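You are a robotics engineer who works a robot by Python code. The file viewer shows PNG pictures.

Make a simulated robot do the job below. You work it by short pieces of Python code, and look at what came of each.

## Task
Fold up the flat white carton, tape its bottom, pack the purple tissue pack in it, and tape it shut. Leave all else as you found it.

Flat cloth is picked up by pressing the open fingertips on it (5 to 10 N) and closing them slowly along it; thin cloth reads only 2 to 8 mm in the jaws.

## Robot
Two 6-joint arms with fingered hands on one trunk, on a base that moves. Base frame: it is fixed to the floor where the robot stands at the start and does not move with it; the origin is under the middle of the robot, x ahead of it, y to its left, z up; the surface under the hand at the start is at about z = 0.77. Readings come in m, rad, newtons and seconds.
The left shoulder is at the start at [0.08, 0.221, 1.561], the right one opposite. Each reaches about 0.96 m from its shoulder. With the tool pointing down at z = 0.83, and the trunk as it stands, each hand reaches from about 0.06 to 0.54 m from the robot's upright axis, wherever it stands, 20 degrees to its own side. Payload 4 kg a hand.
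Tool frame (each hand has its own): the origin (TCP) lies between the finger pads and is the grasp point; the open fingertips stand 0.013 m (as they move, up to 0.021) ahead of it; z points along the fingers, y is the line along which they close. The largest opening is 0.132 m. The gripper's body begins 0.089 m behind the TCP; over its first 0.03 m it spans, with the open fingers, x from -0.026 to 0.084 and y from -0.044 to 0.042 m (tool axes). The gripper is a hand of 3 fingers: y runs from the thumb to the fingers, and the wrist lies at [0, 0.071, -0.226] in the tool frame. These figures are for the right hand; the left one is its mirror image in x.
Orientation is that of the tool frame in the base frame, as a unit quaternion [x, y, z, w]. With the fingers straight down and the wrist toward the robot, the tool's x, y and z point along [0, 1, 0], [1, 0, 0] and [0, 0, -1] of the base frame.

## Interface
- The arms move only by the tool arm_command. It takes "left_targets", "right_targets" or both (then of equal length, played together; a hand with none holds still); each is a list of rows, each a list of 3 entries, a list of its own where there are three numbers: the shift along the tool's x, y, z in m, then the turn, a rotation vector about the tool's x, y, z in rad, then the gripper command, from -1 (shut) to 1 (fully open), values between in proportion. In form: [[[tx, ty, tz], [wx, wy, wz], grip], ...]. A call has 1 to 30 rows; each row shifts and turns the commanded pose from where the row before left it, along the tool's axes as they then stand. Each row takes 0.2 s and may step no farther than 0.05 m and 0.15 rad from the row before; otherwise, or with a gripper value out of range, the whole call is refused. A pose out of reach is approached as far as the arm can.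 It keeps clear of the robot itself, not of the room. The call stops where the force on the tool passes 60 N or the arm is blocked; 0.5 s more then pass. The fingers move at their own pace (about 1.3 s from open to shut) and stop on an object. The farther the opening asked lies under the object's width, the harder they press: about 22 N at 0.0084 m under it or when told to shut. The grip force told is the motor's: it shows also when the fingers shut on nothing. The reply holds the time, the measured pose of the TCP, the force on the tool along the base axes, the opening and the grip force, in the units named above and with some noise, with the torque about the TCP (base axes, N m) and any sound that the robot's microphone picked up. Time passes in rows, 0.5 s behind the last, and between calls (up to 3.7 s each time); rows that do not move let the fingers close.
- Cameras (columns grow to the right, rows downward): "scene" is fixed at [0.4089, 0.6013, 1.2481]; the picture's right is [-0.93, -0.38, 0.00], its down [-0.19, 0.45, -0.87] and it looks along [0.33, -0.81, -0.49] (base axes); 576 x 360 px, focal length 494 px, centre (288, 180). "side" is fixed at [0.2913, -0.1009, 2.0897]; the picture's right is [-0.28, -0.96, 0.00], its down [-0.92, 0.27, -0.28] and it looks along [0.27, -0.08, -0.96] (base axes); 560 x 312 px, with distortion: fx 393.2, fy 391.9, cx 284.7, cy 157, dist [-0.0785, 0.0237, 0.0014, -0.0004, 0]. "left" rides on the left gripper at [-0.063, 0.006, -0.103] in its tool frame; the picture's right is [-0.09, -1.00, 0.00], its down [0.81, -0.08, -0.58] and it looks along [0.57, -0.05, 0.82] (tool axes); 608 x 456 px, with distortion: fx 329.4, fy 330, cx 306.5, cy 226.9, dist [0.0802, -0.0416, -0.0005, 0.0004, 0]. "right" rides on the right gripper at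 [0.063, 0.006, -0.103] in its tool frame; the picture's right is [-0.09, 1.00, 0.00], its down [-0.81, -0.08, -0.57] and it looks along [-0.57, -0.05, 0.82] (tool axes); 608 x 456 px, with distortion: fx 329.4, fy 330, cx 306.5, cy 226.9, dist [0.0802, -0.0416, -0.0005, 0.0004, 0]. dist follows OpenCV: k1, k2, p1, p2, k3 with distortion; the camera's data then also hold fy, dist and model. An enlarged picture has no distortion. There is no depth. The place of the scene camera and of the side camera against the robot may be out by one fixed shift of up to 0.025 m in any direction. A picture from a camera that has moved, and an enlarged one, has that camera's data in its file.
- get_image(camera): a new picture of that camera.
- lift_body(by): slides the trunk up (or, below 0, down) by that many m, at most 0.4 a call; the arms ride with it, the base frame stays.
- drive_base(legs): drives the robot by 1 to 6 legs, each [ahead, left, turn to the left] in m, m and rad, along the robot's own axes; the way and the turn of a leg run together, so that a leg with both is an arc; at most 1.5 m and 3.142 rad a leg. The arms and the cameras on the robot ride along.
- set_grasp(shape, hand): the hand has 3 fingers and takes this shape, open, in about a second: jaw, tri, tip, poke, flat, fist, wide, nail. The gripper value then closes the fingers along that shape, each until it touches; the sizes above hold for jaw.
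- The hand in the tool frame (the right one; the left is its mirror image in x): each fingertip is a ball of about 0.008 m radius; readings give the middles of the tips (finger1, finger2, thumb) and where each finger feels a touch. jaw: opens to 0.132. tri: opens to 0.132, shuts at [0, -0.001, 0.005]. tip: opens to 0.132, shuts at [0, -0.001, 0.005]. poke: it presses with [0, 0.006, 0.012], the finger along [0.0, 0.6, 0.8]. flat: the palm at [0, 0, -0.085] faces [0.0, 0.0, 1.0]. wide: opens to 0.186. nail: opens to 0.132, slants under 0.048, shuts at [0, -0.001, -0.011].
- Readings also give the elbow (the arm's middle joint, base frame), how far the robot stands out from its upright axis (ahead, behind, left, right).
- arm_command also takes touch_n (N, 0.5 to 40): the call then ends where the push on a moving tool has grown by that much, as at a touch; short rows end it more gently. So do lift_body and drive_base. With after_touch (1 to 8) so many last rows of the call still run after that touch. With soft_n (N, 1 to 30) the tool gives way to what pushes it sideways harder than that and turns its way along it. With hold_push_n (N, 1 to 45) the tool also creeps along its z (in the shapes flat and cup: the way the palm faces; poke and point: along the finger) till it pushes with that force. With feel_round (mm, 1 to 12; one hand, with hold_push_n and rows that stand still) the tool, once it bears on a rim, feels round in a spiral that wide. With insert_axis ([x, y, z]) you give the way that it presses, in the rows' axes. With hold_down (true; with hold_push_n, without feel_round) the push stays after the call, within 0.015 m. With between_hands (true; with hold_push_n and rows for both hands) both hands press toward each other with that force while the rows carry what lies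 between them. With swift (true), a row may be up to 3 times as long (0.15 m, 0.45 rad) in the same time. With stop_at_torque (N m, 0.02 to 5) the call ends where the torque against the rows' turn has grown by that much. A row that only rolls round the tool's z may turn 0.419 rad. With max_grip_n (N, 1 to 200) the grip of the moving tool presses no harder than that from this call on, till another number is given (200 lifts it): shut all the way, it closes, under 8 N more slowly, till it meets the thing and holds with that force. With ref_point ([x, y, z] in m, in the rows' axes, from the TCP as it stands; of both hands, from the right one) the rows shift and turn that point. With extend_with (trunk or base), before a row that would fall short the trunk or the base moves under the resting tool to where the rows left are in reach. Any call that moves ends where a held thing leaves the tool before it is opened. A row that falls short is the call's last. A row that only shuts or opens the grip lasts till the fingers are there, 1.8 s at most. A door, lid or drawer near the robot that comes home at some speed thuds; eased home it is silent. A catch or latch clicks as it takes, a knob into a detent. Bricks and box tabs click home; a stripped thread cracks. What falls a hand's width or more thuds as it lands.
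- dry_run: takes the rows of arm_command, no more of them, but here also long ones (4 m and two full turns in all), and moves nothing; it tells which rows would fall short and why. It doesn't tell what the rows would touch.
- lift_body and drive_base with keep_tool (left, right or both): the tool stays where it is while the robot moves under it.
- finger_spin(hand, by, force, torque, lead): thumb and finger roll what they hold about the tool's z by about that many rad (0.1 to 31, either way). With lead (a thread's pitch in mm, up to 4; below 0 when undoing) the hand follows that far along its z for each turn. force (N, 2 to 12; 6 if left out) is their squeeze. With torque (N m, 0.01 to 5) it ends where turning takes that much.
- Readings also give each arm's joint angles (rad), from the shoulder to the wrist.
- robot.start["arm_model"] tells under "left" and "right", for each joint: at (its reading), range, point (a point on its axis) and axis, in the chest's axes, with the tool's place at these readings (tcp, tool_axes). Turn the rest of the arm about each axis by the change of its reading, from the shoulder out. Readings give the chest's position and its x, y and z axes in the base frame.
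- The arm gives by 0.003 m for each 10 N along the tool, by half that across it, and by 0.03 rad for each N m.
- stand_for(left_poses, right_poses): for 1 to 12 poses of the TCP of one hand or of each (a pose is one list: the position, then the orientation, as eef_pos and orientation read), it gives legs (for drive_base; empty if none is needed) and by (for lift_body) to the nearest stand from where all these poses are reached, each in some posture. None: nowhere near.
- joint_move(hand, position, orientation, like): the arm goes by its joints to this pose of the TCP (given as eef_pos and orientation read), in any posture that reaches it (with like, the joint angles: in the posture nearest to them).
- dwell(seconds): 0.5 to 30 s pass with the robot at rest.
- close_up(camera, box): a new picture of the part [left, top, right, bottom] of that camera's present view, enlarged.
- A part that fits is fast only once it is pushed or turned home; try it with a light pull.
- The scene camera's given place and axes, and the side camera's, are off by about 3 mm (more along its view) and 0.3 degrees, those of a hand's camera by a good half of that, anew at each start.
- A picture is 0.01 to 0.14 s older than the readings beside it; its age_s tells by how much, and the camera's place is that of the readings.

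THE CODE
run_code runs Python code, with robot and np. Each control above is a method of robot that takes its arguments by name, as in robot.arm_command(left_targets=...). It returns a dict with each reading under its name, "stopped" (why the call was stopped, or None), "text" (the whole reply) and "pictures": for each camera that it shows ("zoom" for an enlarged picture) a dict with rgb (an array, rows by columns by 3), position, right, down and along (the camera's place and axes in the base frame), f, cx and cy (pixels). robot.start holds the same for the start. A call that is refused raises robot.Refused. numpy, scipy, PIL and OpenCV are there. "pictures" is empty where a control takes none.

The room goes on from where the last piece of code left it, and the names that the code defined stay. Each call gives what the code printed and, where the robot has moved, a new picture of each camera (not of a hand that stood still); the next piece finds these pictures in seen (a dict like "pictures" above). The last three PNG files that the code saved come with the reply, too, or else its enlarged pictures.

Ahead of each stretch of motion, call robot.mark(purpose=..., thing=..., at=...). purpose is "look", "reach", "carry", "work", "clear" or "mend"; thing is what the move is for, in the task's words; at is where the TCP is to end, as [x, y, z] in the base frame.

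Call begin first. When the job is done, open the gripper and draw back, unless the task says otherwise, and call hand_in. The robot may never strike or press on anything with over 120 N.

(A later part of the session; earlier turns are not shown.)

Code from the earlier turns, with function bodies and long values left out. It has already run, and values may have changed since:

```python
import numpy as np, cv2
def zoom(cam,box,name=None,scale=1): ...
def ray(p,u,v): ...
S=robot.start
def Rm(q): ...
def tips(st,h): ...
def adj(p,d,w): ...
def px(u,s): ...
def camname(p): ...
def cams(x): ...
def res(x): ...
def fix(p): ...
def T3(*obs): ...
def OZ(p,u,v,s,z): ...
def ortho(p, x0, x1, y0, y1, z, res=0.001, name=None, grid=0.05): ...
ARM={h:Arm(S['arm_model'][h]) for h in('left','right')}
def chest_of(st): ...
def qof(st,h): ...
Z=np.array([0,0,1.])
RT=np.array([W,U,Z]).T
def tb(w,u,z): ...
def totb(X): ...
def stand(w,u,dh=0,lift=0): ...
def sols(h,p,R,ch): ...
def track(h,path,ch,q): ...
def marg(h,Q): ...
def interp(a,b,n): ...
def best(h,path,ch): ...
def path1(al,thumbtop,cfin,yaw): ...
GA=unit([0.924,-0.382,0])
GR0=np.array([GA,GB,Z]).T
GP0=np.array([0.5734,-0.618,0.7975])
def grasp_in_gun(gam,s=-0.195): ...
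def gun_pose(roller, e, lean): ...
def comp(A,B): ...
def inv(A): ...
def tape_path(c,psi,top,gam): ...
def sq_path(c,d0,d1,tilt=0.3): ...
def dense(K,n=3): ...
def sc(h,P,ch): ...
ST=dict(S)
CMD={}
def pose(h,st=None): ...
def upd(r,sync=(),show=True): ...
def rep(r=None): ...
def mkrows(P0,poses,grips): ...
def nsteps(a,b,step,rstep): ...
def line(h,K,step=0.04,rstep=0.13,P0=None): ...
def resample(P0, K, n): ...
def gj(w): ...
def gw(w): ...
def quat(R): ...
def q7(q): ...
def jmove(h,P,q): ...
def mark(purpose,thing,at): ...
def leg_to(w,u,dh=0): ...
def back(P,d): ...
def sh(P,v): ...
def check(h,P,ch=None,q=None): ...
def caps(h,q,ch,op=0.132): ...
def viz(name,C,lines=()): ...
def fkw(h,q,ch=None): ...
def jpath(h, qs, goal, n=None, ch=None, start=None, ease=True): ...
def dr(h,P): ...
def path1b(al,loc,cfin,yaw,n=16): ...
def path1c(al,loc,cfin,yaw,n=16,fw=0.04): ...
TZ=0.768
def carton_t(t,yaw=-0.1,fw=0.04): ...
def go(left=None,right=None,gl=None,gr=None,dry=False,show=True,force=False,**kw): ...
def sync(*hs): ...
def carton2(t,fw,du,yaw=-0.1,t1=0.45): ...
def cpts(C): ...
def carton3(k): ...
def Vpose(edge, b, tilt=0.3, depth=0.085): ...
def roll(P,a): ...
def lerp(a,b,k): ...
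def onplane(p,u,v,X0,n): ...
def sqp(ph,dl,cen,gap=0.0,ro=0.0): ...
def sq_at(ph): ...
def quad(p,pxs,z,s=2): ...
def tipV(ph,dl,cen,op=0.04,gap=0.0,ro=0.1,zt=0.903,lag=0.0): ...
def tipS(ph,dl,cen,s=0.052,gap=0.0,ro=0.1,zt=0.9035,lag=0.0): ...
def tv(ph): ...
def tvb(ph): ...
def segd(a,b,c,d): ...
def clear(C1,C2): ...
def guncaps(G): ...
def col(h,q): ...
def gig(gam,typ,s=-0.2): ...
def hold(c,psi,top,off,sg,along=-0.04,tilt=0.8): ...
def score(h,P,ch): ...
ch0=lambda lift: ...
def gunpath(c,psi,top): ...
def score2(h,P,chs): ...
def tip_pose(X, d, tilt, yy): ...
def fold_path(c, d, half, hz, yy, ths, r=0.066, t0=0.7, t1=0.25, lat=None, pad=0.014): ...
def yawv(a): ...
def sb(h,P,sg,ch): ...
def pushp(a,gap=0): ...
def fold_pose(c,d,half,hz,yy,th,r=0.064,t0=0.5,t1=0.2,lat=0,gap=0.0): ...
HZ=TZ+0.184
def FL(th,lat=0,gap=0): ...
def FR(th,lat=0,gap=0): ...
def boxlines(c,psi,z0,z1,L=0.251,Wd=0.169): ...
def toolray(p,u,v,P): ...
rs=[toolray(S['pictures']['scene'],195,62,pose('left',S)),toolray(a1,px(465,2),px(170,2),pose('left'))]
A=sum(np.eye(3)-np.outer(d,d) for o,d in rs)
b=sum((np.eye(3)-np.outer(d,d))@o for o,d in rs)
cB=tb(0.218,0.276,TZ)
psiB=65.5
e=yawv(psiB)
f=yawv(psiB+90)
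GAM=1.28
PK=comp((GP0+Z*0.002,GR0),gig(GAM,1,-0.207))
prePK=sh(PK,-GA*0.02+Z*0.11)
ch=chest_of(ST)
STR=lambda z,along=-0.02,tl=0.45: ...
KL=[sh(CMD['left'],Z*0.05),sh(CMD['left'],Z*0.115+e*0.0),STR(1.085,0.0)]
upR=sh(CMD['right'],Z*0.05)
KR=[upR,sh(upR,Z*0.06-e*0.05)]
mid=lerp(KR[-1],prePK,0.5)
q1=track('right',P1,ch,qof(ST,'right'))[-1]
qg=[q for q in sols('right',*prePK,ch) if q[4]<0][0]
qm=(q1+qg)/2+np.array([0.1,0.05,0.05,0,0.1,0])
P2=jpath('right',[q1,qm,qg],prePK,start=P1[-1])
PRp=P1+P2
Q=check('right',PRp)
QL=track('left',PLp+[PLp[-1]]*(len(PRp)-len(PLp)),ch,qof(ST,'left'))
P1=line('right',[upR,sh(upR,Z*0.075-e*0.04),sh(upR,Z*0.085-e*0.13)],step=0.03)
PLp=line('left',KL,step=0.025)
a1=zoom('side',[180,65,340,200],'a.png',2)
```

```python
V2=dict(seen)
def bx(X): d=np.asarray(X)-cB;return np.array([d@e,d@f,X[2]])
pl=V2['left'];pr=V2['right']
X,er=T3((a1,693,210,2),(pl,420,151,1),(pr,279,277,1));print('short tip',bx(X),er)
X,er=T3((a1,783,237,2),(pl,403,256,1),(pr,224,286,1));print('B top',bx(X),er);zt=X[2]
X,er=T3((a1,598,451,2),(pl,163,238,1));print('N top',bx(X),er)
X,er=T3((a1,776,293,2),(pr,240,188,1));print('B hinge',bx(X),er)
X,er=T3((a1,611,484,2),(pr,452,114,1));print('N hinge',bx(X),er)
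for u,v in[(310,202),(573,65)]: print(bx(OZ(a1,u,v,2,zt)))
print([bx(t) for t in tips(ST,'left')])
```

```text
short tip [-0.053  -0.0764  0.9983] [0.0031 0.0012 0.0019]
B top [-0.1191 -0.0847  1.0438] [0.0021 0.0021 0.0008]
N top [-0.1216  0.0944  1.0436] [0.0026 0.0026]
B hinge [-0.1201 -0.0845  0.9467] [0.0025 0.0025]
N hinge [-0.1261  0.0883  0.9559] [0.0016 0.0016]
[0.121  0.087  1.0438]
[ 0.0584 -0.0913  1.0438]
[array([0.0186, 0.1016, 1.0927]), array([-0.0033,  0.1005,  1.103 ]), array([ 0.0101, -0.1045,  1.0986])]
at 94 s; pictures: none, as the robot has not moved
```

```python
TIPS=np.array([[0.0123,0.002,0.003],[-0.0123,0.002,0.003],[0,0,0.001]])
cB=tb(0.218,0.276,TZ)+f*0.001;psiB=65.0;e=yawv(psiB);f=yawv(psiB+90)
def fold_pose(c,d,half,hz,yy,th,r=0.064,tl=0.2,lat=0,gap=0.0):
    a=np.radians(th);u=d*np.sin(a)+Z*np.cos(a);n=-d*np.cos(a)+Z*np.sin(a)
    R=zy(d*np.sin(tl)-Z*np.cos(tl),yy);T=TIPS@R.T;i=np.argmin(T@n)
    X=np.r_[c[:2],hz]-d*half+u*r+n*(0.0095+gap)+lat   # middle of the tip that touches
    side=np.cross(Z,d);off=T[i]-side*((T[i]-T.mean(0))@side)
    return X-off,R
tlf=lambda th:np.interp(th,[0,90,140],[0.5,0.22,0.03])
def FL(th,lat=0,gap=0): return fold_pose(cB,-e,0.1255,HZ,yawv(132),th,r=0.06,tl=tlf(th),lat=f*lat,gap=gap)
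def FR(th,lat=0,gap=0): return fold_pose(cB,e,0.1255,HZ,yawv(143),th,r=0.06,tl=tlf(th),lat=-f*lat,gap=gap)
def smooth(P):
    X=np.array([p for p,R in P]);Y=X.copy();Y[1:-1]=(X[:-2]+2*X[1:-1]+X[2:])/4
    return [(y,R) for y,(p,R) in zip(Y,P)]
sync()
ths=[55,66,78,90,102,112,121,129,135]
PLp=resample(CMD['left'],[sh(FL(55),Z*0.06),sh(FL(55),Z*0.02)],7)+smooth([FL(t) for t in ths]);PRp=resample(CMD['right'],[sh(FR(55),Z*0.06),sh(FR(55),Z*0.02)],7)+smooth([FR(t) for t in ths])
print(np.array([bx(p) for p,R in PLp]).round(3)[5:]);QL=check('left',PLp);QR=check('right',PRp)
print(min(clear(caps('left',a,ch,0),caps('right',b,ch,0)) for a,b in zip(QL,QR)))
```

```text
[[ 0.093 -0.001  1.037]
 [ 0.093 -0.001  1.014]
 [ 0.093 -0.001  0.994]
 [ 0.08  -0.001  0.986]
 [ 0.064 -0.001  0.978]
 [ 0.055 -0.001  0.967]
 [ 0.054 -0.001  0.954]
 [ 0.055 -0.001  0.943]
 [ 0.058 -0.001  0.934]
 [ 0.061 -0.001  0.926]
 [ 0.064 -0.001  0.92 ]]
left margins [1.7  1.49 0.79 0.18 0.38 2.38] maxstep 0.11 end [-0.17  0.34  1.56 -2.68  1.34 -0.62]
right margins [1.4  1.31 0.32 2.28 0.14 0.6 ] maxstep 0.07 end [-0.47  0.26  1.68 -0.59 -1.55 -2.12]
0.048031625747936846
at 94 s; pictures: none, as the robot has not moved
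```

```python
PLp=interp(CMD['left'],sh(FL(55),Z*0.085),6)+[sh(FL(55),Z*z) for z in(0.065,0.04,0.018)]+smooth([FL(t) for t in ths])
PRp=interp(CMD['right'],sh(FR(55),Z*0.075),6)+[sh(FR(55),Z*z) for z in(0.058,0.038,0.018)]+smooth([FR(t) for t in ths])
mark('work','flat white carton',PLp[-1][0])
r=go(left=PLp[:13]+PLp[12:13]*2,right=PRp[:13]+PRp[12:13]*2,gl=-1,gr=-1)
print(np.array(ST['left_mean force'])@RT,np.array(ST['right_mean force'])@RT)
r=go(left=PLp[13:]+PLp[-1:]*2,right=PRp[13:]+PRp[-1:]*2,touch_n=8)
a1=zoom('side',[180,65,340,200],'a.png',2)
```

```text
t 97.7 stopped: None
   | left_mean force: [0.48, 1.59, 4.1]
   | left_touch: [[-0.0163, 0.059, 0.0121], -, -]
   | right_mean force: [-0.58, -0.74, 2.05]
   | left joints allow a turn about the tool's z of: [1.047, -0.349]
   | right joints allow a turn about the tool's z of: [0.698, -0.873]
  left tb [0.2423 0.326  0.9691] err [0.8 0.2 2.2] rot [0.006 0.002 0.005] F [-1.1  0.5  2.7] M [0.22 0.13 0.07] w 0.0812 g 0.1 q [-0.12  0.38  1.62 -2.53  1.46 -0.53]
  right tb [0.1942 0.2239 0.9688] err [-0.7 -1.7  2. ] rot [ 0.003 -0.004 -0.   ] F [-0.2 -0.6  1.6] M [-0.01  0.01 -0.01] w 0.0 g 21.5 q [-0.43  0.23  1.86 -0.47 -1.57 -2.12]
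[-0.4467  1.5997  4.1   ] [-0.0932 -0.9356  2.05  ]
t 100.9 stopped: None
   | left_mean force: [-1.88, 0.0, 2.06]
   | left_touch: [[-0.0164, 0.0166, 0.0133], -, -]
   | right_mean force: [2.08, 0.58, 2.37]
   | left joints allow a turn about the tool's z of: [1.222, -0.175]
   | right joints allow a turn about the tool's z of: [0.698, -0.873]
  left tb [0.244  0.3332 0.9221] err [-1.4 -1.   2.2] rot [-0.006 -0.001  0.004] F [-2.5 -0.4  1.9] M [0.04 0.05 0.  ] w 0.0019 g 0.0 q [-0.17  0.32  1.59 -2.68  1.35 -0.61]
  right tb [0.1908 0.2162 0.9201] err [-0.1 -0.9  0.2] rot [ 0.003 -0.001 -0.002] F [2.5 0.9 2.6] M [0.   0.   0.02] w 0.0 g 22.0 q [-0.47  0.25  1.69 -0.59 -1.56 -2.12]
at 101 s; pictures: scene, right, left, side, a.png
```

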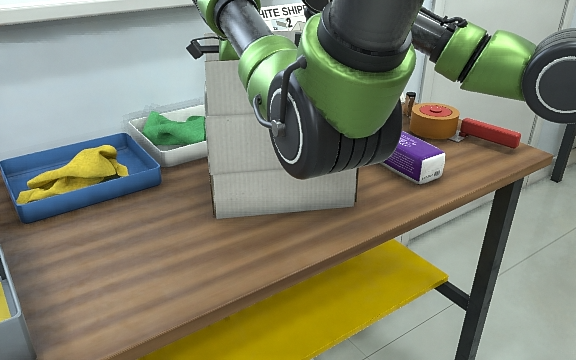

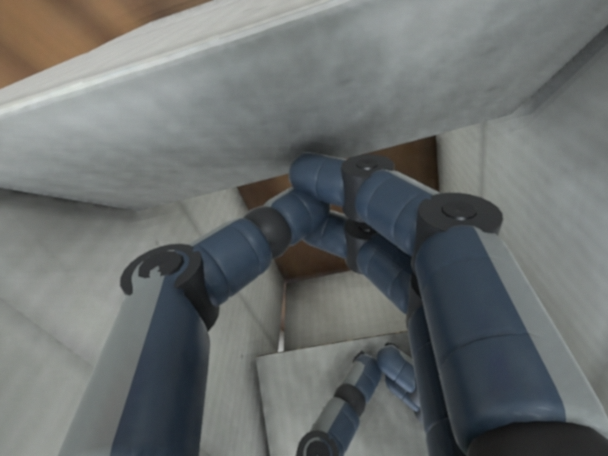

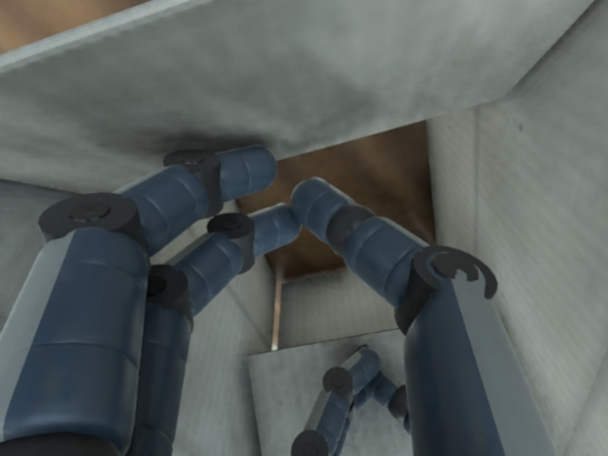

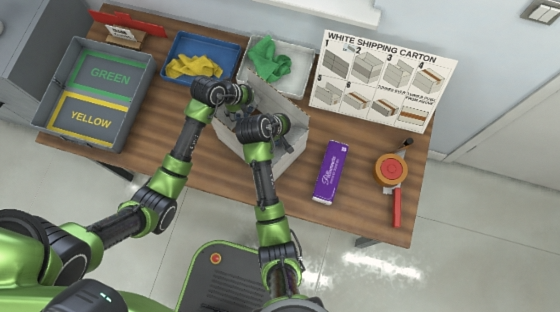

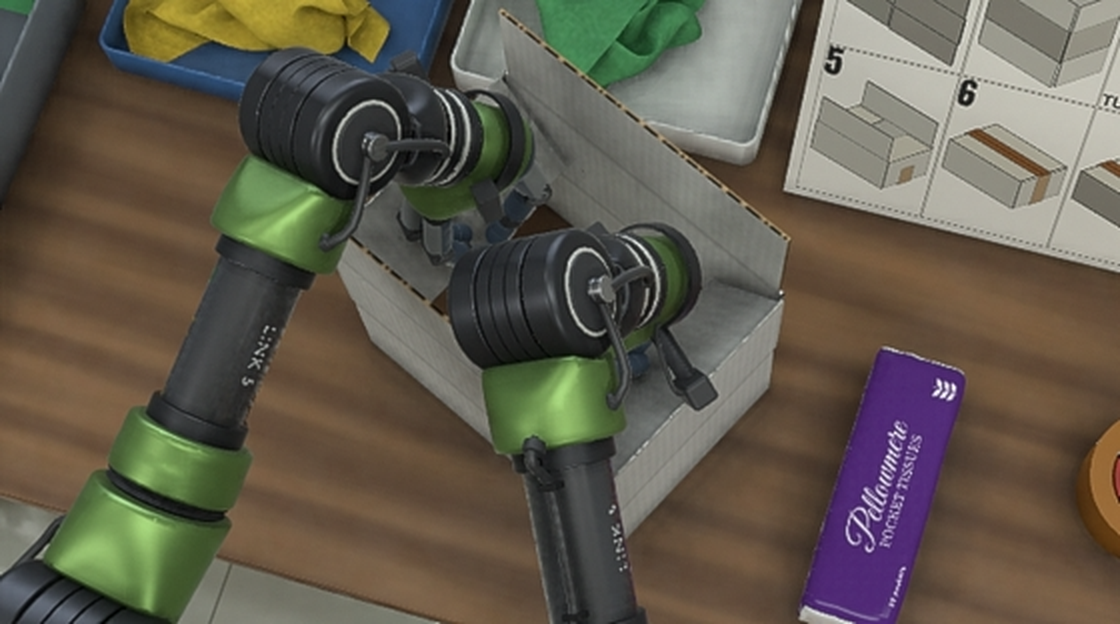

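```python
cB=cB-f*0.001
PLp=[FL(138),FL(141),FL(141)]+[FL(125,gap=0.004)];PRp=[FR(138),FR(141),FR(141)]+[FR(125,gap=0.004)]
STR=lambda z,along=-0.02,tl=0.45,lat=0:tip_pose(np.r_[cB[:2],z]+e*along+f*lat,-e,tl,f)
PLp+=line('left',[sh(FL(100),Z*0.03),sh(FL(80),Z*0.075),STR(1.07,0.0)],step=0.03,P0=PLp[-1])
upR=sh(FR(100),Z*0.03);PRp+=line('right',[upR,sh(upR,Z*0.08-e*0.04),sh(upR,Z*0.10-e*0.14)],step=0.035,P0=PRp[-1])
print(len(PLp),len(PRp),[round(bx(p)[2],3) for p,R in PLp])
mark('clear','flat white carton',PRp[-1][0])
n=max(len(PLp),len(PRp))
r=go(left=PLp,right=PRp,gl=[-1]*8+[1]*(n-8),gr=[-1]*8+[gw(0.05)]*(n-8))
a1=zoom('side',[180,65,340,200],'a.png',2)
```

```text
13 12 [np.float64(0.917), np.float64(0.915), np.float64(0.915), np.float64(0.933), np.float64(0.959), np.float64(0.986), np.float64(1.008), np.float64(1.03), np.float64(1.053), np.float64(1.058), np.float64(1.064), np.float64(1.069), np.float64(1.075)]
t 104.2 stopped: None
   | left joints allow a turn about the tool's z of: [1.396, -0.349]
   | right joints allow a turn about the tool's z of: [0.175, -0.698]
  left tb [0.2185 0.2792 1.077 ] err [-0.4  1.2  2.5] rot [-0.003 -0.001  0.002] F [-0.3 -0.6  0.4] M [0. 0. 0.] w 0.1847 g 0.0 q [-0.17  0.45  1.82 -2.62  1.6   0.1 ]
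  right tb [0.1372 0.0994 1.0826] err [-0.  -0.3 -3.4] rot [ 0.001 -0.004 -0.002] F [ 0.2 -0.3 -0.5] M [-0.03  0.04 -0.03] w 0.0488 g 0.0 q [-0.19  0.22  2.3  -0.39 -1.9  -2.49]
at 104 s; pictures: scene, right, left, side, a.png
```

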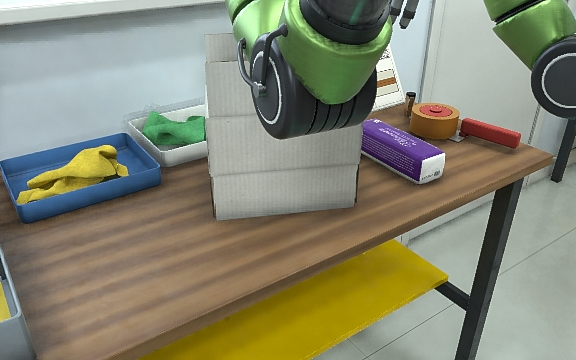

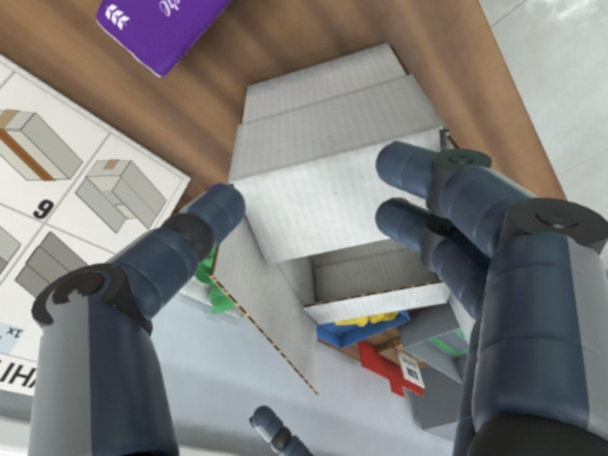

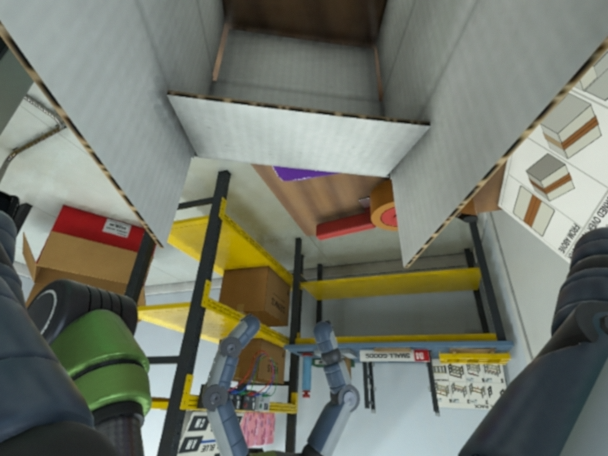

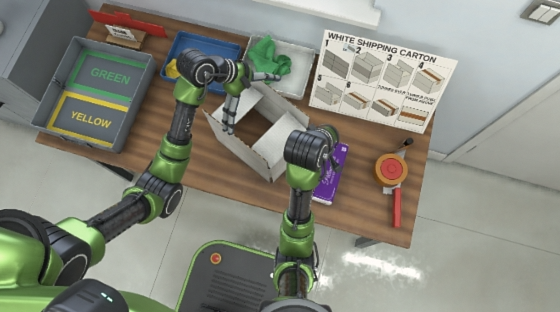

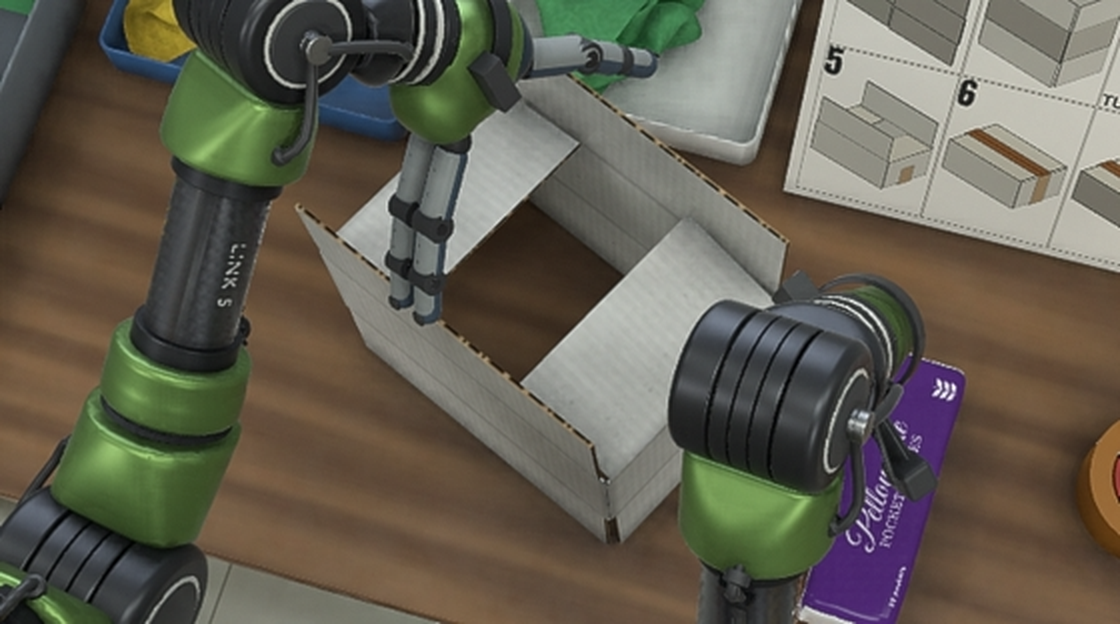

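```python
pl=seen['left'];pr=seen['right']
X,er=T3((a1,692,218,2),(pl,430,125,1),(pr,269,264,1));print('near short tip',bx(X),er)
X,er=T3((a1,579,145,2),(pr,304,307,1));print('far short tip',bx(X),er)
X,er=T3((a1,789,241,2),(pl,406,266,1),(pr,212,277,1));print('B top',bx(X),er)
X,er=T3((a1,592,445,2),(pl,161,246,1));print('N top',bx(X),er)
zt=1.038
for u,v in[(296,205),(592,445),(567,73),(789,241)]: print('top',bx(OZ(a1,u,v,2,zt)))
for u,v in[(607,481),(333,240)]: print('hinge',bx(OZ(a1,u,v,2,HZ)))
for u,v in[(613,544),(367,347)]: print('bot',bx(OZ(a1,u,v,2,TZ)))
print([bx(t) for t in tips(ST,'left')])
```

```text
near short tip [-0.0473 -0.081   0.9751] [0.0027 0.0008 0.0023]
far short tip [ 0.0443 -0.0735  0.972 ] [0.0009 0.0009]
B top [-0.1231 -0.0865  1.0416] [0.0025 0.0014 0.0012]
N top [-0.117   0.0923  1.0421] [0.0022 0.0022]
top [0.1281 0.0942 1.038 ]
top [-0.117   0.0895  1.038 ]
top [ 0.0606 -0.086   1.038 ]
top [-0.122  -0.0904  1.038 ]
hinge [-0.1216  0.0855  0.952 ]
hinge [0.1304 0.0808 0.952 ]
bot [-0.1206  0.0874  0.768 ]
bot [0.1264 0.0952 0.768 ]
[array([0.0189, 0.1028, 1.0825]), array([-0.0024,  0.1026,  1.0925]), array([ 0.0097, -0.1018,  1.0897])]
at 104 s; pictures: none, as the robot has not moved
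```

```python
sync('left')
def STRz(h,ext,along=-0.025,lat=0.0015,tl=0.42):
    # tips' middle at height h over the hinge; ext = their tool z
    z=-e*np.sin(tl)-Z*np.cos(tl);return np.r_[cB[:2],HZ+h]+e*along+f*lat-z*ext,zy(z,f)
P0_=STRz(0.070,-0.012)
PLp=line('left',[sh(P0_,Z*0.025)],step=0.02)+interp(sh(P0_,Z*0.025),P0_,4)
check('left',PLp)
mark('work','flat white carton',P0_[0])
g=[1]*len(PLp)+[gw(0.10)]
r=go(left=PLp+[P0_],gl=g)
print([bx(t) for t in tips(ST,'left')])
a1=zoom('side',[180,65,340,200],'a.png',2)
```

```text
left margins [1.62 1.51 0.77 0.16 0.44 2.91] maxstep 0.03 end [-0.25  0.36  1.75 -2.7   1.44  0.07]
t 106.3 stopped: None
   | left_touch: [[-0.0126, 0.0793, -0.036], [0.0102, 0.0805, -0.0262], [-0.0019, -0.0795, -0.0299]]
   | left joints allow a turn about the tool's z of: [1.571, -0.175]
  left tb [0.2057 0.247  1.0165] err [ 1.7 -2.6  5.5] rot [ 0.003 -0.009  0.004] F [-0.4 -0.4 14.9] M [ 0.32 -0.01  0.15] w 0.1836 g 4.9 q [-0.25  0.36  1.77 -2.71  1.44  0.07]
  right tb [0.1367 0.0993 1.0827] err [-0.6 -0.4 -3.3] rot [-0.001 -0.006 -0.002] F [ 0.4 -0.4 -0.4] M [ 0.02 -0.03 -0.02] w 0.0488 g 0.2 q [-0.19  0.22  2.29 -0.39 -1.9  -2.49]
[array([-0.0147,  0.1037,  1.0244]), array([-0.0401,  0.0943,  1.0278]), array([-0.0249, -0.104 ,  1.0306])]
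at 106 s; pictures: scene, left, side, a.png
```

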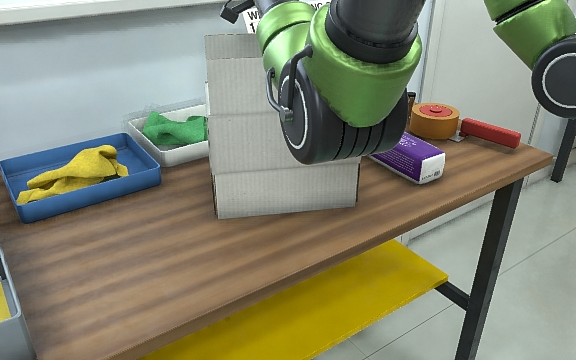

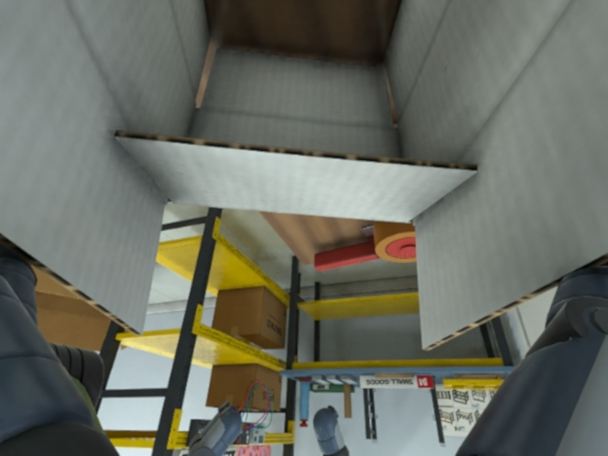

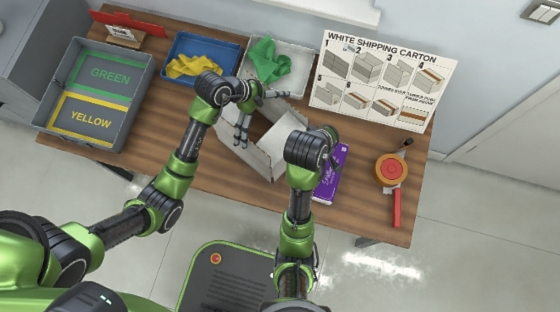

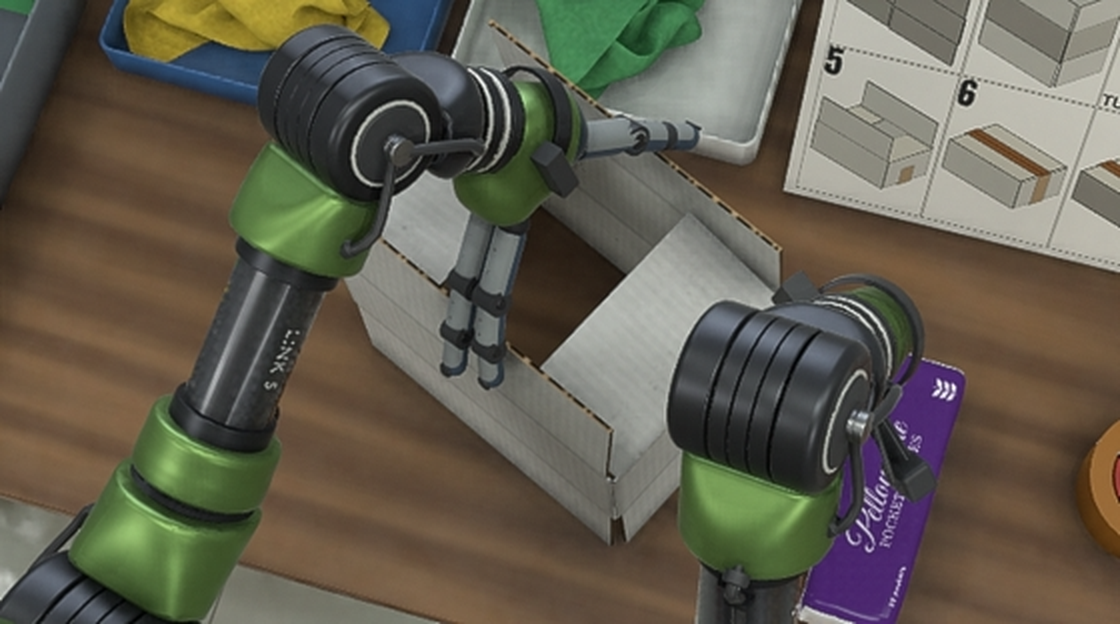

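```python
L0=CMD['left']
PLp=[sh(L0,Z*z) for z in(0.003,0.006,0.009,0.011,0.013,0.014,0.014,0.014,0.014)]
r=go(left=PLp,gl=gw(0.10))
print([bx(t) for t in tips(ST,'left')])
a1=zoom('side',[180,65,340,200],'a.png',2)
```

```text
t 108.8 stopped: None
   | left_mean force: [0.28, 0.2, 0.75]
   | left_touch: [[-0.0131, 0.0768, -0.0277], [0.0104, 0.0767, -0.0166], [-0.0021, -0.0776, -0.0224]]
   | right_mean force: [0.15, 0.01, -0.17]
   | left joints allow a turn about the tool's z of: [1.571, -0.175]
  left tb [0.2033 0.2479 1.022 ] err [-0.7 -1.6 -3. ] rot [-0.002  0.001  0.001] F [0.9 1.  1.2] M [ 0.02  0.05 -0.02] w 0.1672 g 4.8 q [-0.25  0.36  1.79 -2.7   1.47  0.08]
  right tb [0.1371 0.0997 1.0827] err [-0.1 -0.  -3.3] rot [ 0.001 -0.004 -0.002] F [-0.2  0.5  0.1] M [ 0.02  0.01 -0.01] w 0.0488 g 0.1 q [-0.19  0.22  2.29 -0.4  -1.9  -2.49]
[array([-0.0181,  0.094 ,  1.0239]), array([-0.0416,  0.0879,  1.0298]), array([-0.028 , -0.0938,  1.0302])]
at 109 s; pictures: scene, left, side, a.png
```

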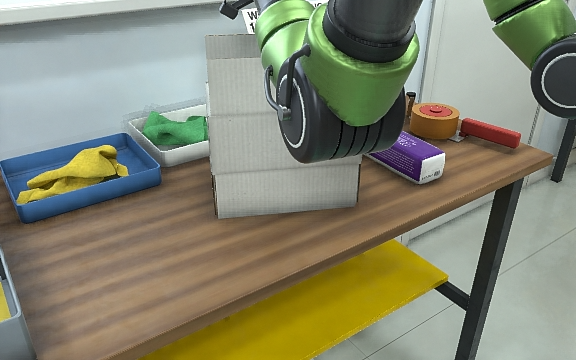

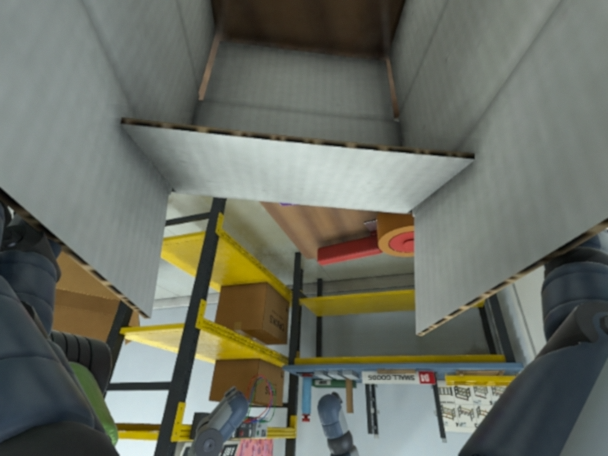

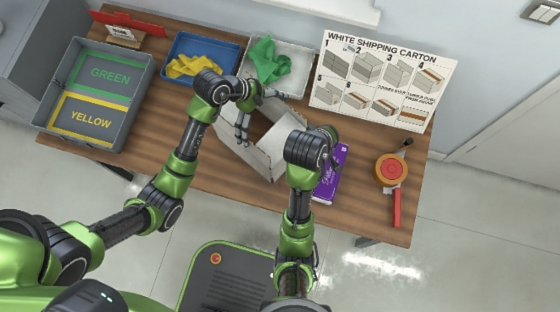

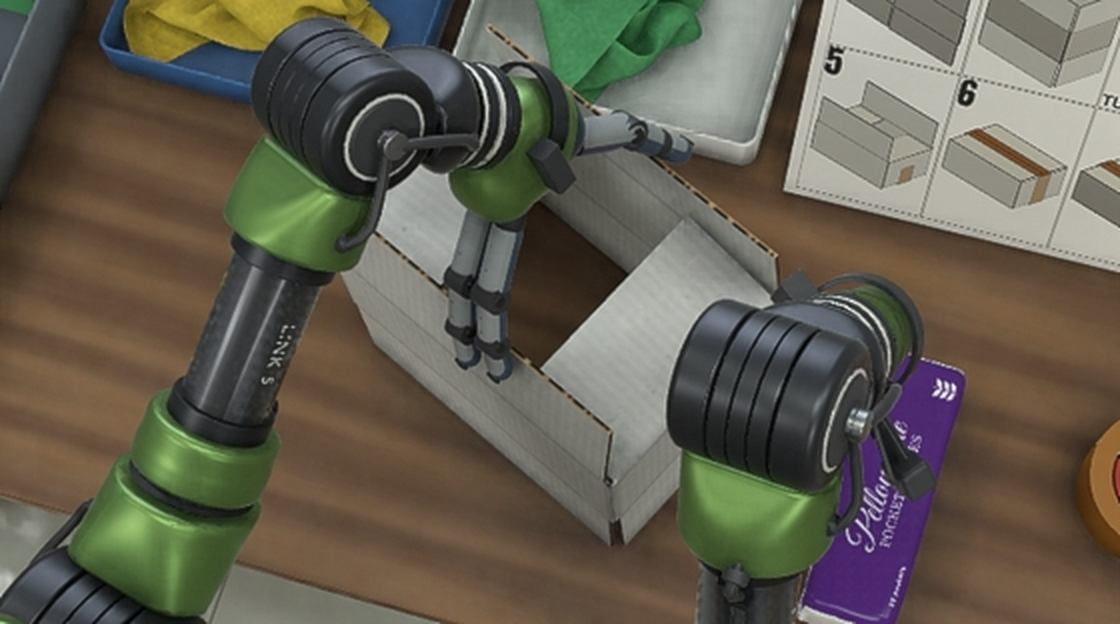

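```python
pl=seen['left']
X,er=T3((a1,689,213,2),(pl,474,156,1));print('near short tip R',bx(X),er)
X,er=T3((a1,778,257,2),(pl,419,336,1));print('B top',bx(X),er)
X,er=T3((a1,610,433,2),(pl,147,316,1));print('N top',bx(X),er)
for u,v in[(121,121),(474,156)]: print('tip',bx(onplane(pl,u,v,cB-e*0.0465,e)))
for u,v in[(172,190),(412,212),(147,316),(419,336)]: print('end',bx(onplane(pl,u,v,cB-e*0.121,e)))
b1=zoom('left',[80,80,240,220],'b.png',1.5);b2=zoom('left',[380,110,540,250],'c.png',1.5)
```

```text
near short tip R [-0.0462 -0.0818  0.9751] [0.0027 0.0027]
B top [-0.1254 -0.0742  1.0433] [0.0016 0.0016]
N top [-0.1203  0.0795  1.0422] [0.0021 0.0021]
tip [-0.0465  0.0887  0.9726]
tip [-0.0465 -0.0791  0.9746]
end [-0.121   0.0895  0.956 ]
end [-0.121  -0.0782  0.9583]
end [-0.121   0.082   1.0416]
end [-0.121  -0.0708  1.044 ]
at 109 s; pictures: b.png, c.png
```

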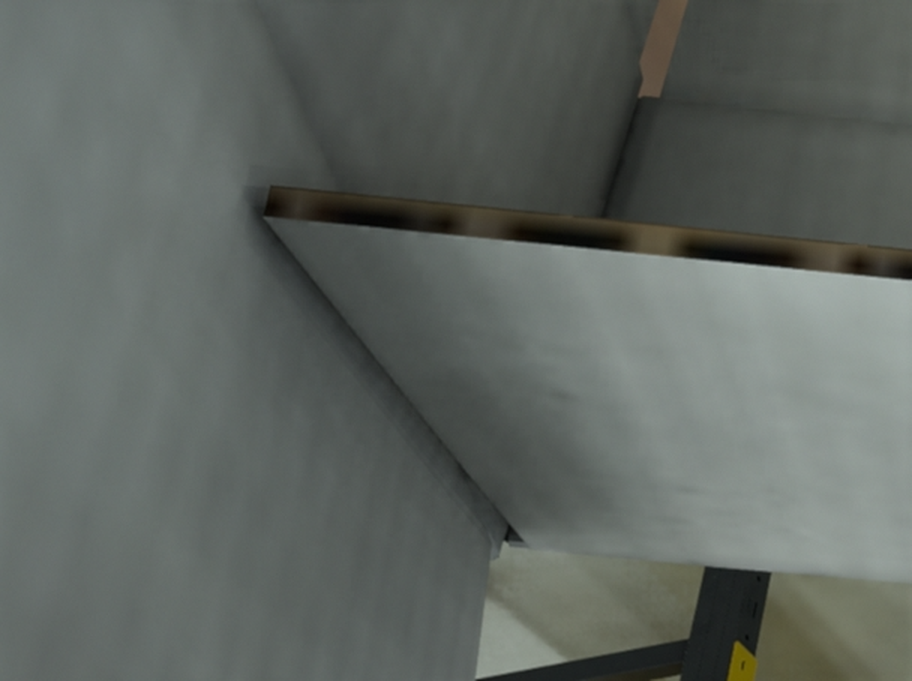

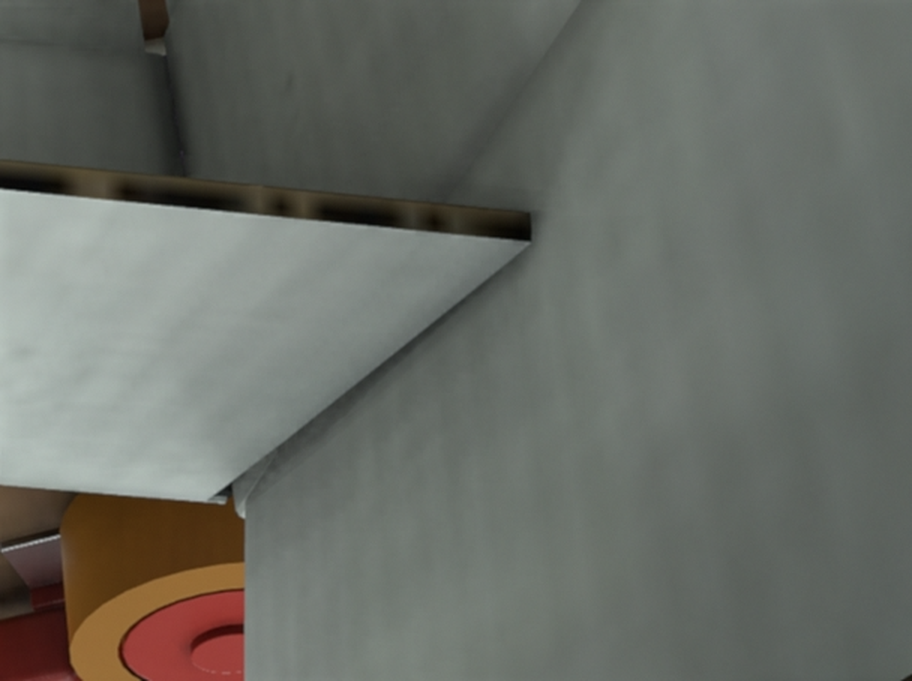

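```python
ch=chest_of(ST);HZ=0.956
def sbq(h,P,ch,sg):
    o=[(min(ARM[h].margin(q),q[2]-0.4,0.1+4*col(h,q)),q) for q in sols(h,*P,ch) if q[4]*sg>0]
    return o[0] if o else (-9,None)
def hand_at(X,yaw,te,tf):
    z=unit(-Z+e*np.tan(te)+f*np.tan(tf));return X-z*0.004,zy(z,yawv(yaw))
for lift in(0,0.1):
  c2=(ch[0]+Z*lift,ch[1])
  for h,sg,yaws in(('left',1,(65,80,95,110)),('right',-1,(65,80,95,110))):
    for yw in yaws:
        row=[]
        for te,tf in((0,0),(0.25,0),(0.25,-0.25),(-0.2,-0.25)):
            m,q=sbq(h,hand_at(np.r_[cB[:2],HZ+0.005]+f*(0.02 if h=='left' else 0),yw,te,tf),c2,sg);row.append((round(float(m),2),None if q is None else q[3:].round(1).tolist()))
        print(lift,h,yw,row)
print('right long flap')
for yw in(65,100,130,155,180,205):
    print(yw,[(round(float(m),2),None if q is None else q[3:].round(1).tolist()) for m,q in[sbq('right',hand_at(np.r_[cB[:2],HZ+0.06]-f*0.09-e*0.07,yw,te,tf),ch,-1) for te,tf in((0,0.2),(0.4,0.2),(0.4,0.5),(0.7,0.3))]])
print('level hand');
for pit in(0.15,0.25):
    z=e*np.cos(pit)-Z*np.sin(pit);print(sbq('right',(np.r_[cB[:2],HZ+0.02]+e*0.05,zy(z,-f)),ch,-1))
```

```text
0 left 65 [(0.02, [-2.4, 2.0, -1.4]), (0.02, [-2.6, 2.0, -1.4]), (0.18, [-2.6, 1.8, -1.5]), (0.13, [-2.2, 1.9, -1.6])]
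0 left 80 [(0.16, [-2.4, 1.8, -1.2]), (0.16, [-2.7, 1.8, -1.2]), (0.19, [-2.7, 1.7, -1.3]), (0.29, [-2.2, 1.7, -1.4])]
0 left 95 [(0.3, [-2.5, 1.7, -1.0]), (0.1, [-2.8, 1.7, -1.0]), (0.13, [-2.7, 1.5, -1.1]), (0.45, [-2.2, 1.6, -1.2])]
0 left 110 [(0.27, [-2.6, 1.6, -0.8]), (-0.02, [-2.9, 1.6, -0.8]), (0.03, [-2.8, 1.4, -0.9]), (0.55, [-2.3, 1.4, -1.0])]
0 right 65 [(-0.31, [-0.5, -2.3, -0.9]), (-0.25, [-0.4, -2.3, -0.9]), (-0.16, [-0.5, -2.2, -0.8]), (-0.31, [-0.8, -2.3, -0.8])]
0 right 80 [(-0.21, [-0.7, -2.2, -1.2]), (-0.13, [-0.5, -2.1, -1.1]), (-0.05, [-0.7, -2.1, -1.0]), (-0.21, [-0.9, -2.2, -1.1])]
0 right 95 [(-0.08, [-0.7, -2.1, -1.4]), (0.0, [-0.5, -2.0, -1.4]), (0.09, [-0.7, -1.9, -1.3]), (-0.08, [-1.0, -2.1, -1.3])]
0 right 110 [(0.05, [-0.7, -2.0, -1.6]), (0.15, [-0.6, -1.9, -1.6]), (0.23, [-0.8, -1.8, -1.5]), (0.06, [-1.1, -1.9, -1.6])]
0.1 left 65 [(0.22, [-2.4, 1.8, -1.6]), (0.18, [-2.7, 1.8, -1.6]), (0.2, [-2.7, 1.6, -1.7]), (0.3, [-2.2, 1.7, -1.9])]
0.1 left 80 [(0.37, [-2.4, 1.6, -1.4]), (0.16, [-2.7, 1.6, -1.3]), (0.19, [-2.7, 1.4, -1.5]), (0.45, [-2.2, 1.6, -1.6])]
0.1 left 95 [(0.37, [-2.5, 1.5, -1.2]), (0.1, [-2.8, 1.5, -1.1]), (0.15, [-2.7, 1.3, -1.2]), (0.62, [-2.2, 1.4, -1.4])]
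0.1 left 110 [(0.28, [-2.6, 1.3, -1.0]), (-0.01, [-2.9, 1.3, -0.9]), (0.07, [-2.8, 1.1, -1.0]), (0.61, [-2.2, 1.2, -1.2])]
0.1 right 65 [(-0.04, [-0.4, -2.1, -0.7]), (0.01, [-0.3, -2.0, -0.8]), (0.07, [-0.5, -1.9, -0.7]), (-0.03, [-0.6, -2.0, -0.5])]
0.1 right 80 [(0.03, [-0.6, -2.0, -1.0]), (0.11, [-0.4, -1.9, -1.0]), (0.17, [-0.6, -1.8, -0.9]), (0.02, [-0.8, -2.0, -0.8])]
0.1 right 95 [(0.13, [-0.6, -1.9, -1.2]), (0.23, [-0.5, -1.8, -1.2]), (0.29, [-0.7, -1.7, -1.1]), (0.1, [-0.9, -1.9, -1.0])]
0.1 right 110 [(0.26, [-0.7, -1.8, -1.4]), (0.38, [-0.5, -1.6, -1.4]), (0.43, [-0.8, -1.6, -1.3]), (0.22, [-1.0, -1.8, -1.3])]
right long flap
65 [(-0.33, [-0.6, -2.3, -1.2]), (-0.3, [-0.2, -2.3, -1.1]), (-0.32, [-0.1, -2.3, -1.1]), (-0.24, [0.2, -2.2, -1.0])]
100 [(-0.07, [-0.6, -2.1, -1.8]), (0.02, [-0.3, -2.0, -1.7]), (-0.09, [-0.2, -2.1, -1.7]), (0.15, [0.0, -1.9, -1.7])]
130 [(0.16, [-0.5, -1.8, -2.2]), (0.31, [-0.2, -1.7, -2.1]), (0.18, [-0.0, -1.8, -2.2]), (0.49, [0.2, -1.5, -2.1])]
155 [(0.32, [-0.3, -1.7, -2.5]), (0.51, [0.0, -1.5, -2.5]), (0.38, [0.2, -1.6, -2.5]), (0.52, [0.3, -1.3, -2.5])]
180 [(0.08, [-0.0, -1.6, -2.9]), (0.15, [0.3, -1.4, -2.9]), (0.1, [0.5, -1.5, -2.9]), (0.16, [0.6, -1.2, -2.8])]
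205 [(0.02, [0.3, -1.6, 3.0]), (-0.0, [0.6, -1.3, 3.0]), (-0.02, [0.7, -1.5, 3.0]), (-0.02, [0.8, -1.2, 3.0])]
level hand
(np.float64(0.2749285975228153), array([-0.1   ,  0.3383,  1.1649,  1.4435, -1.7322,  0.0103]))
(np.float64(0.2665969586360455), array([-0.1077,  0.3354,  1.234 ,  1.3774, -1.7405,  0.1294]))
at 109 s; pictures: none, as the robot has not moved
```

```python
cB=tb(0.218,0.276,TZ)+f*0.0015+e*0.002;HZ=0.956;HW=0.0845
def HOLDS(h):
    z=unit(-Z-e*0.03-f*0.10);R=zy(z,yawv(84));return np.r_[cB[:2],HZ+h]+f*0.028-z*0.004,R
def FRL(th,al=-0.075,r=0.062,gap=0.0):
    k=np.clip(th/90,0,1);te=0.35;tf=0.72-0.27*k
    R=zy(unit(-Z+e*np.tan(te)+f*np.tan(tf)),yawv(148));a=np.radians(th);u=f*np.sin(a)+Z*np.cos(a);n=-f*np.cos(a)+Z*np.sin(a)
    T=TIPS@R.T;i=np.argmin(T@n);X=np.r_[cB[:2],HZ]-f*HW+u*r+n*(0.0095+gap)+e*al
    return X-(T[i]-e*((T[i]-T.mean(0))@e)),R
sync();L0=CMD['left']
KL=[sh(L0,Z*0.035),HOLDS(0.115),HOLDS(0.05)]
PLp=[L0,sh(L0,Z*0.015)]+line('left',KL,step=0.025,rstep=0.13,P0=sh(L0,Z*0.015))+[HOLDS(h) for h in(0.032,0.018,0.007,-0.002)]
KR=[sh(FRL(-3,gap=0.03),Z*0.06),FRL(-3,gap=0.022),FRL(-3,gap=0.008)]
PRp=resample(CMD['right'],KR,len(PLp))
QL=check('left',PLp);QR=check('right',PRp);print(len(PLp),np.array([bx(p) for p,R in PRp])[::2].round(3))
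print(min(clear(caps('left',a,ch,0.12),caps('right',b,ch,0)) for a,b in zip(QL,QR)))
PR2=smooth([FRL(t) for t in range(0,71,7)]);Q2=check('right',PR2,q=QR[-1]);print([round(clear(caps('left',QL[-1],ch,0.1),caps('right',b,ch,0)),3) for b in Q2[::2]])
print([bx(PLp[-1][0]+PLp[-1][1]@np.array(t)).round(3) for t in([.012,.059,.005],[-.012,.059,.005],[0,-.06,.004],[-.07,.006,-.1])])
viz('a.png',[caps('left',QL[-1],ch,0.1),caps('right',QR[-1],ch,0),caps('right',Q2[-1],ch,0)],boxlines(cB,psiB,TZ,1.04))
```

```text
left margins [1.62 1.47 0.72 0.16 0.05 1.76] maxstep 0.11 end [-0.22  0.32  1.69 -2.38  1.75 -1.24]
right margins [1.7  1.29 0.34 2.52 0.06 0.49] maxstep 0.11 end [-0.04  0.77  1.09  0.22 -1.73 -2.49]
21 [[-0.188 -0.011  1.083]
 [-0.173 -0.027  1.082]
 [-0.158 -0.044  1.082]
 [-0.142 -0.06   1.081]
 [-0.127 -0.077  1.081]
 [-0.112 -0.093  1.081]
 [-0.096 -0.11   1.08 ]
 [-0.081 -0.126  1.08 ]
 [-0.076 -0.13   1.062]
 [-0.076 -0.126  1.034]
 [-0.076 -0.11   1.021]]
0.044239208979734636
right margins [1.72 1.43 0.75 2.64 0.22 0.52] maxstep 0.07 end [-0.14  0.45  1.6   0.1  -1.73 -2.39]
[np.float64(0.093), np.float64(0.078), np.float64(0.063), np.float64(0.049), np.float64(0.035), np.float64(0.024)]
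[array([0.052, 0.058, 0.948]), array([0.06 , 0.035, 0.95 ]), array([-0.057,  0.009,  0.958]), array([ 0.031, -0.026,  1.063])]
at 109 s; pictures: a.png
```

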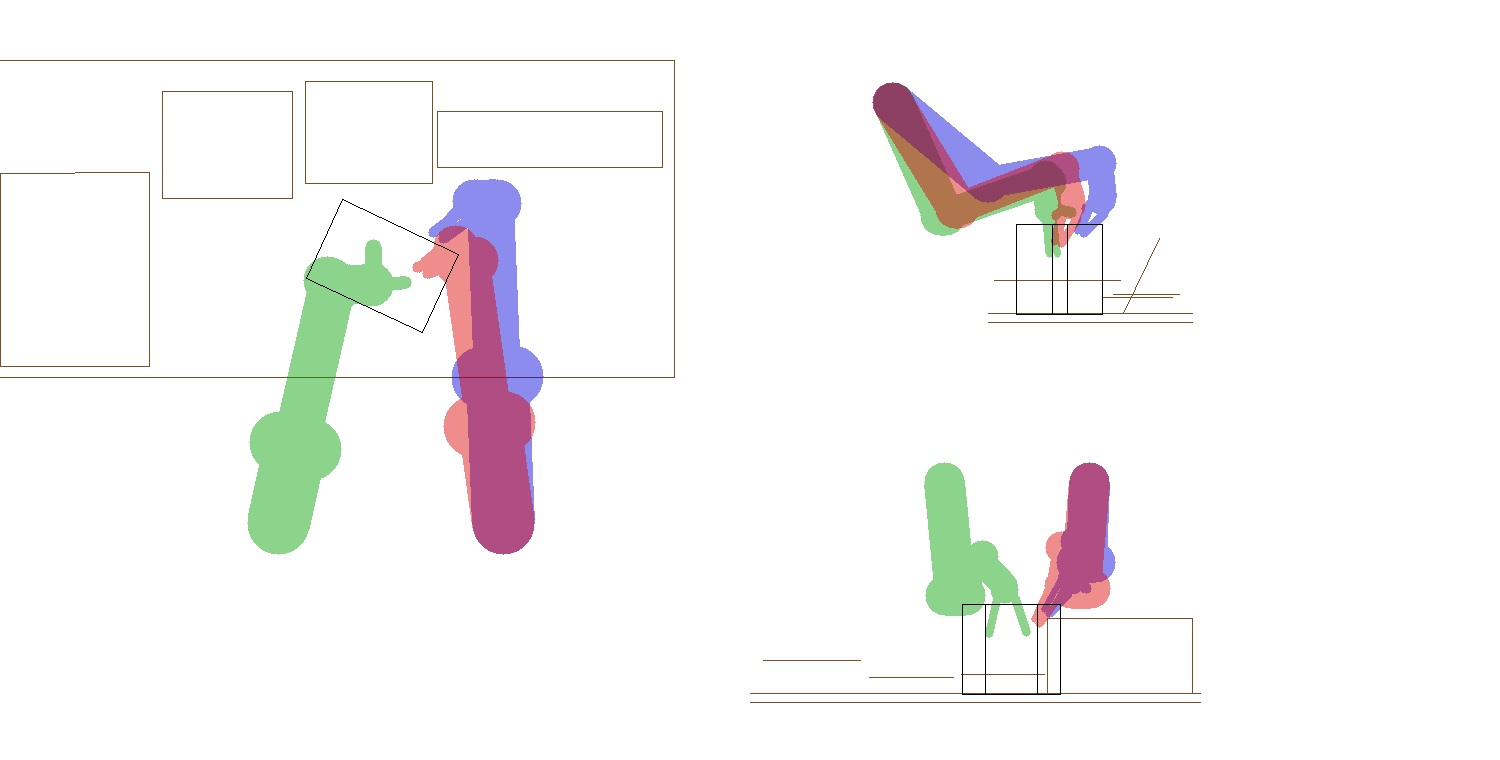

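```python
def HOLDS(h):
    z=unit(-Z+e*0.02-f*0.10);R=zy(z,yawv(84));return np.r_[cB[:2],HZ+h]+f*0.026+e*0.0-z*0.004,R
AL=-0.088
KL=[sh(L0,Z*0.035),HOLDS(0.112),HOLDS(0.05)]
PLp=[L0,sh(L0,Z*0.015)]+line('left',KL,step=0.025,rstep=0.13,P0=sh(L0,Z*0.015))+[HOLDS(h) for h in(0.032,0.018,0.007,-0.003)]
KR=[sh(FRL(-3,AL,gap=0.03),Z*0.06),FRL(-3,AL,gap=0.022),FRL(-3,AL,gap=0.008)]
PRp=resample(CMD['right'],KR,len(PLp))
mark('mend','flat white carton',PLp[-1][0])
n=len(PLp)
r=go(left=PLp+PLp[-1:]*2,right=PRp+PRp[-1:]*2,gl=[1]*4+[gw(0.104)]*(n-2),gr=-1)
print([bx(t).round(3) for t in tips(ST,'left')])
a1=zoom('side',[180,65,340,200],'a.png',2)
```

```text
t 113.7 stopped: None
   | left_mean force: [0.81, 0.41, 2.28]
   | left_touch: [-, [0.0161, 0.0652, 0.0133], [0.0051, -0.068, 0.0119]]
   | right_mean force: [-0.14, -0.02, -0.06]
   | left joints allow a turn about the tool's z of: [0.349, -0.873]
   | right joints allow a turn about the tool's z of: [0.698, -0.524]
  left tb [0.1966 0.2891 0.957 ] err [ 3.1 -0.4  0. ] rot [ 0.002  0.003 -0.005] F [-0.3  1.1  2.3] M [0.03 0.02 0.  ] w 0.1025 g 0.0 q [-0.24  0.32  1.71 -2.44  1.76 -1.24]
  right tb [0.2794 0.1493 1.0203] err [-0.5 -2.3 -0.6] rot [-0.003 -0.    -0.001] F [ 0.6  0.2 -0.6] M [-0.01 -0.02 -0.03] w 0.0 g 22.1 q [-0.03  0.73  1.17  0.22 -1.78 -2.5 ]
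[array([0.061, 0.031, 0.952]), array([0.055, 0.053, 0.949]), array([-0.057,  0.003,  0.954])]
at 114 s; pictures: scene, right, left, side, a.png
```

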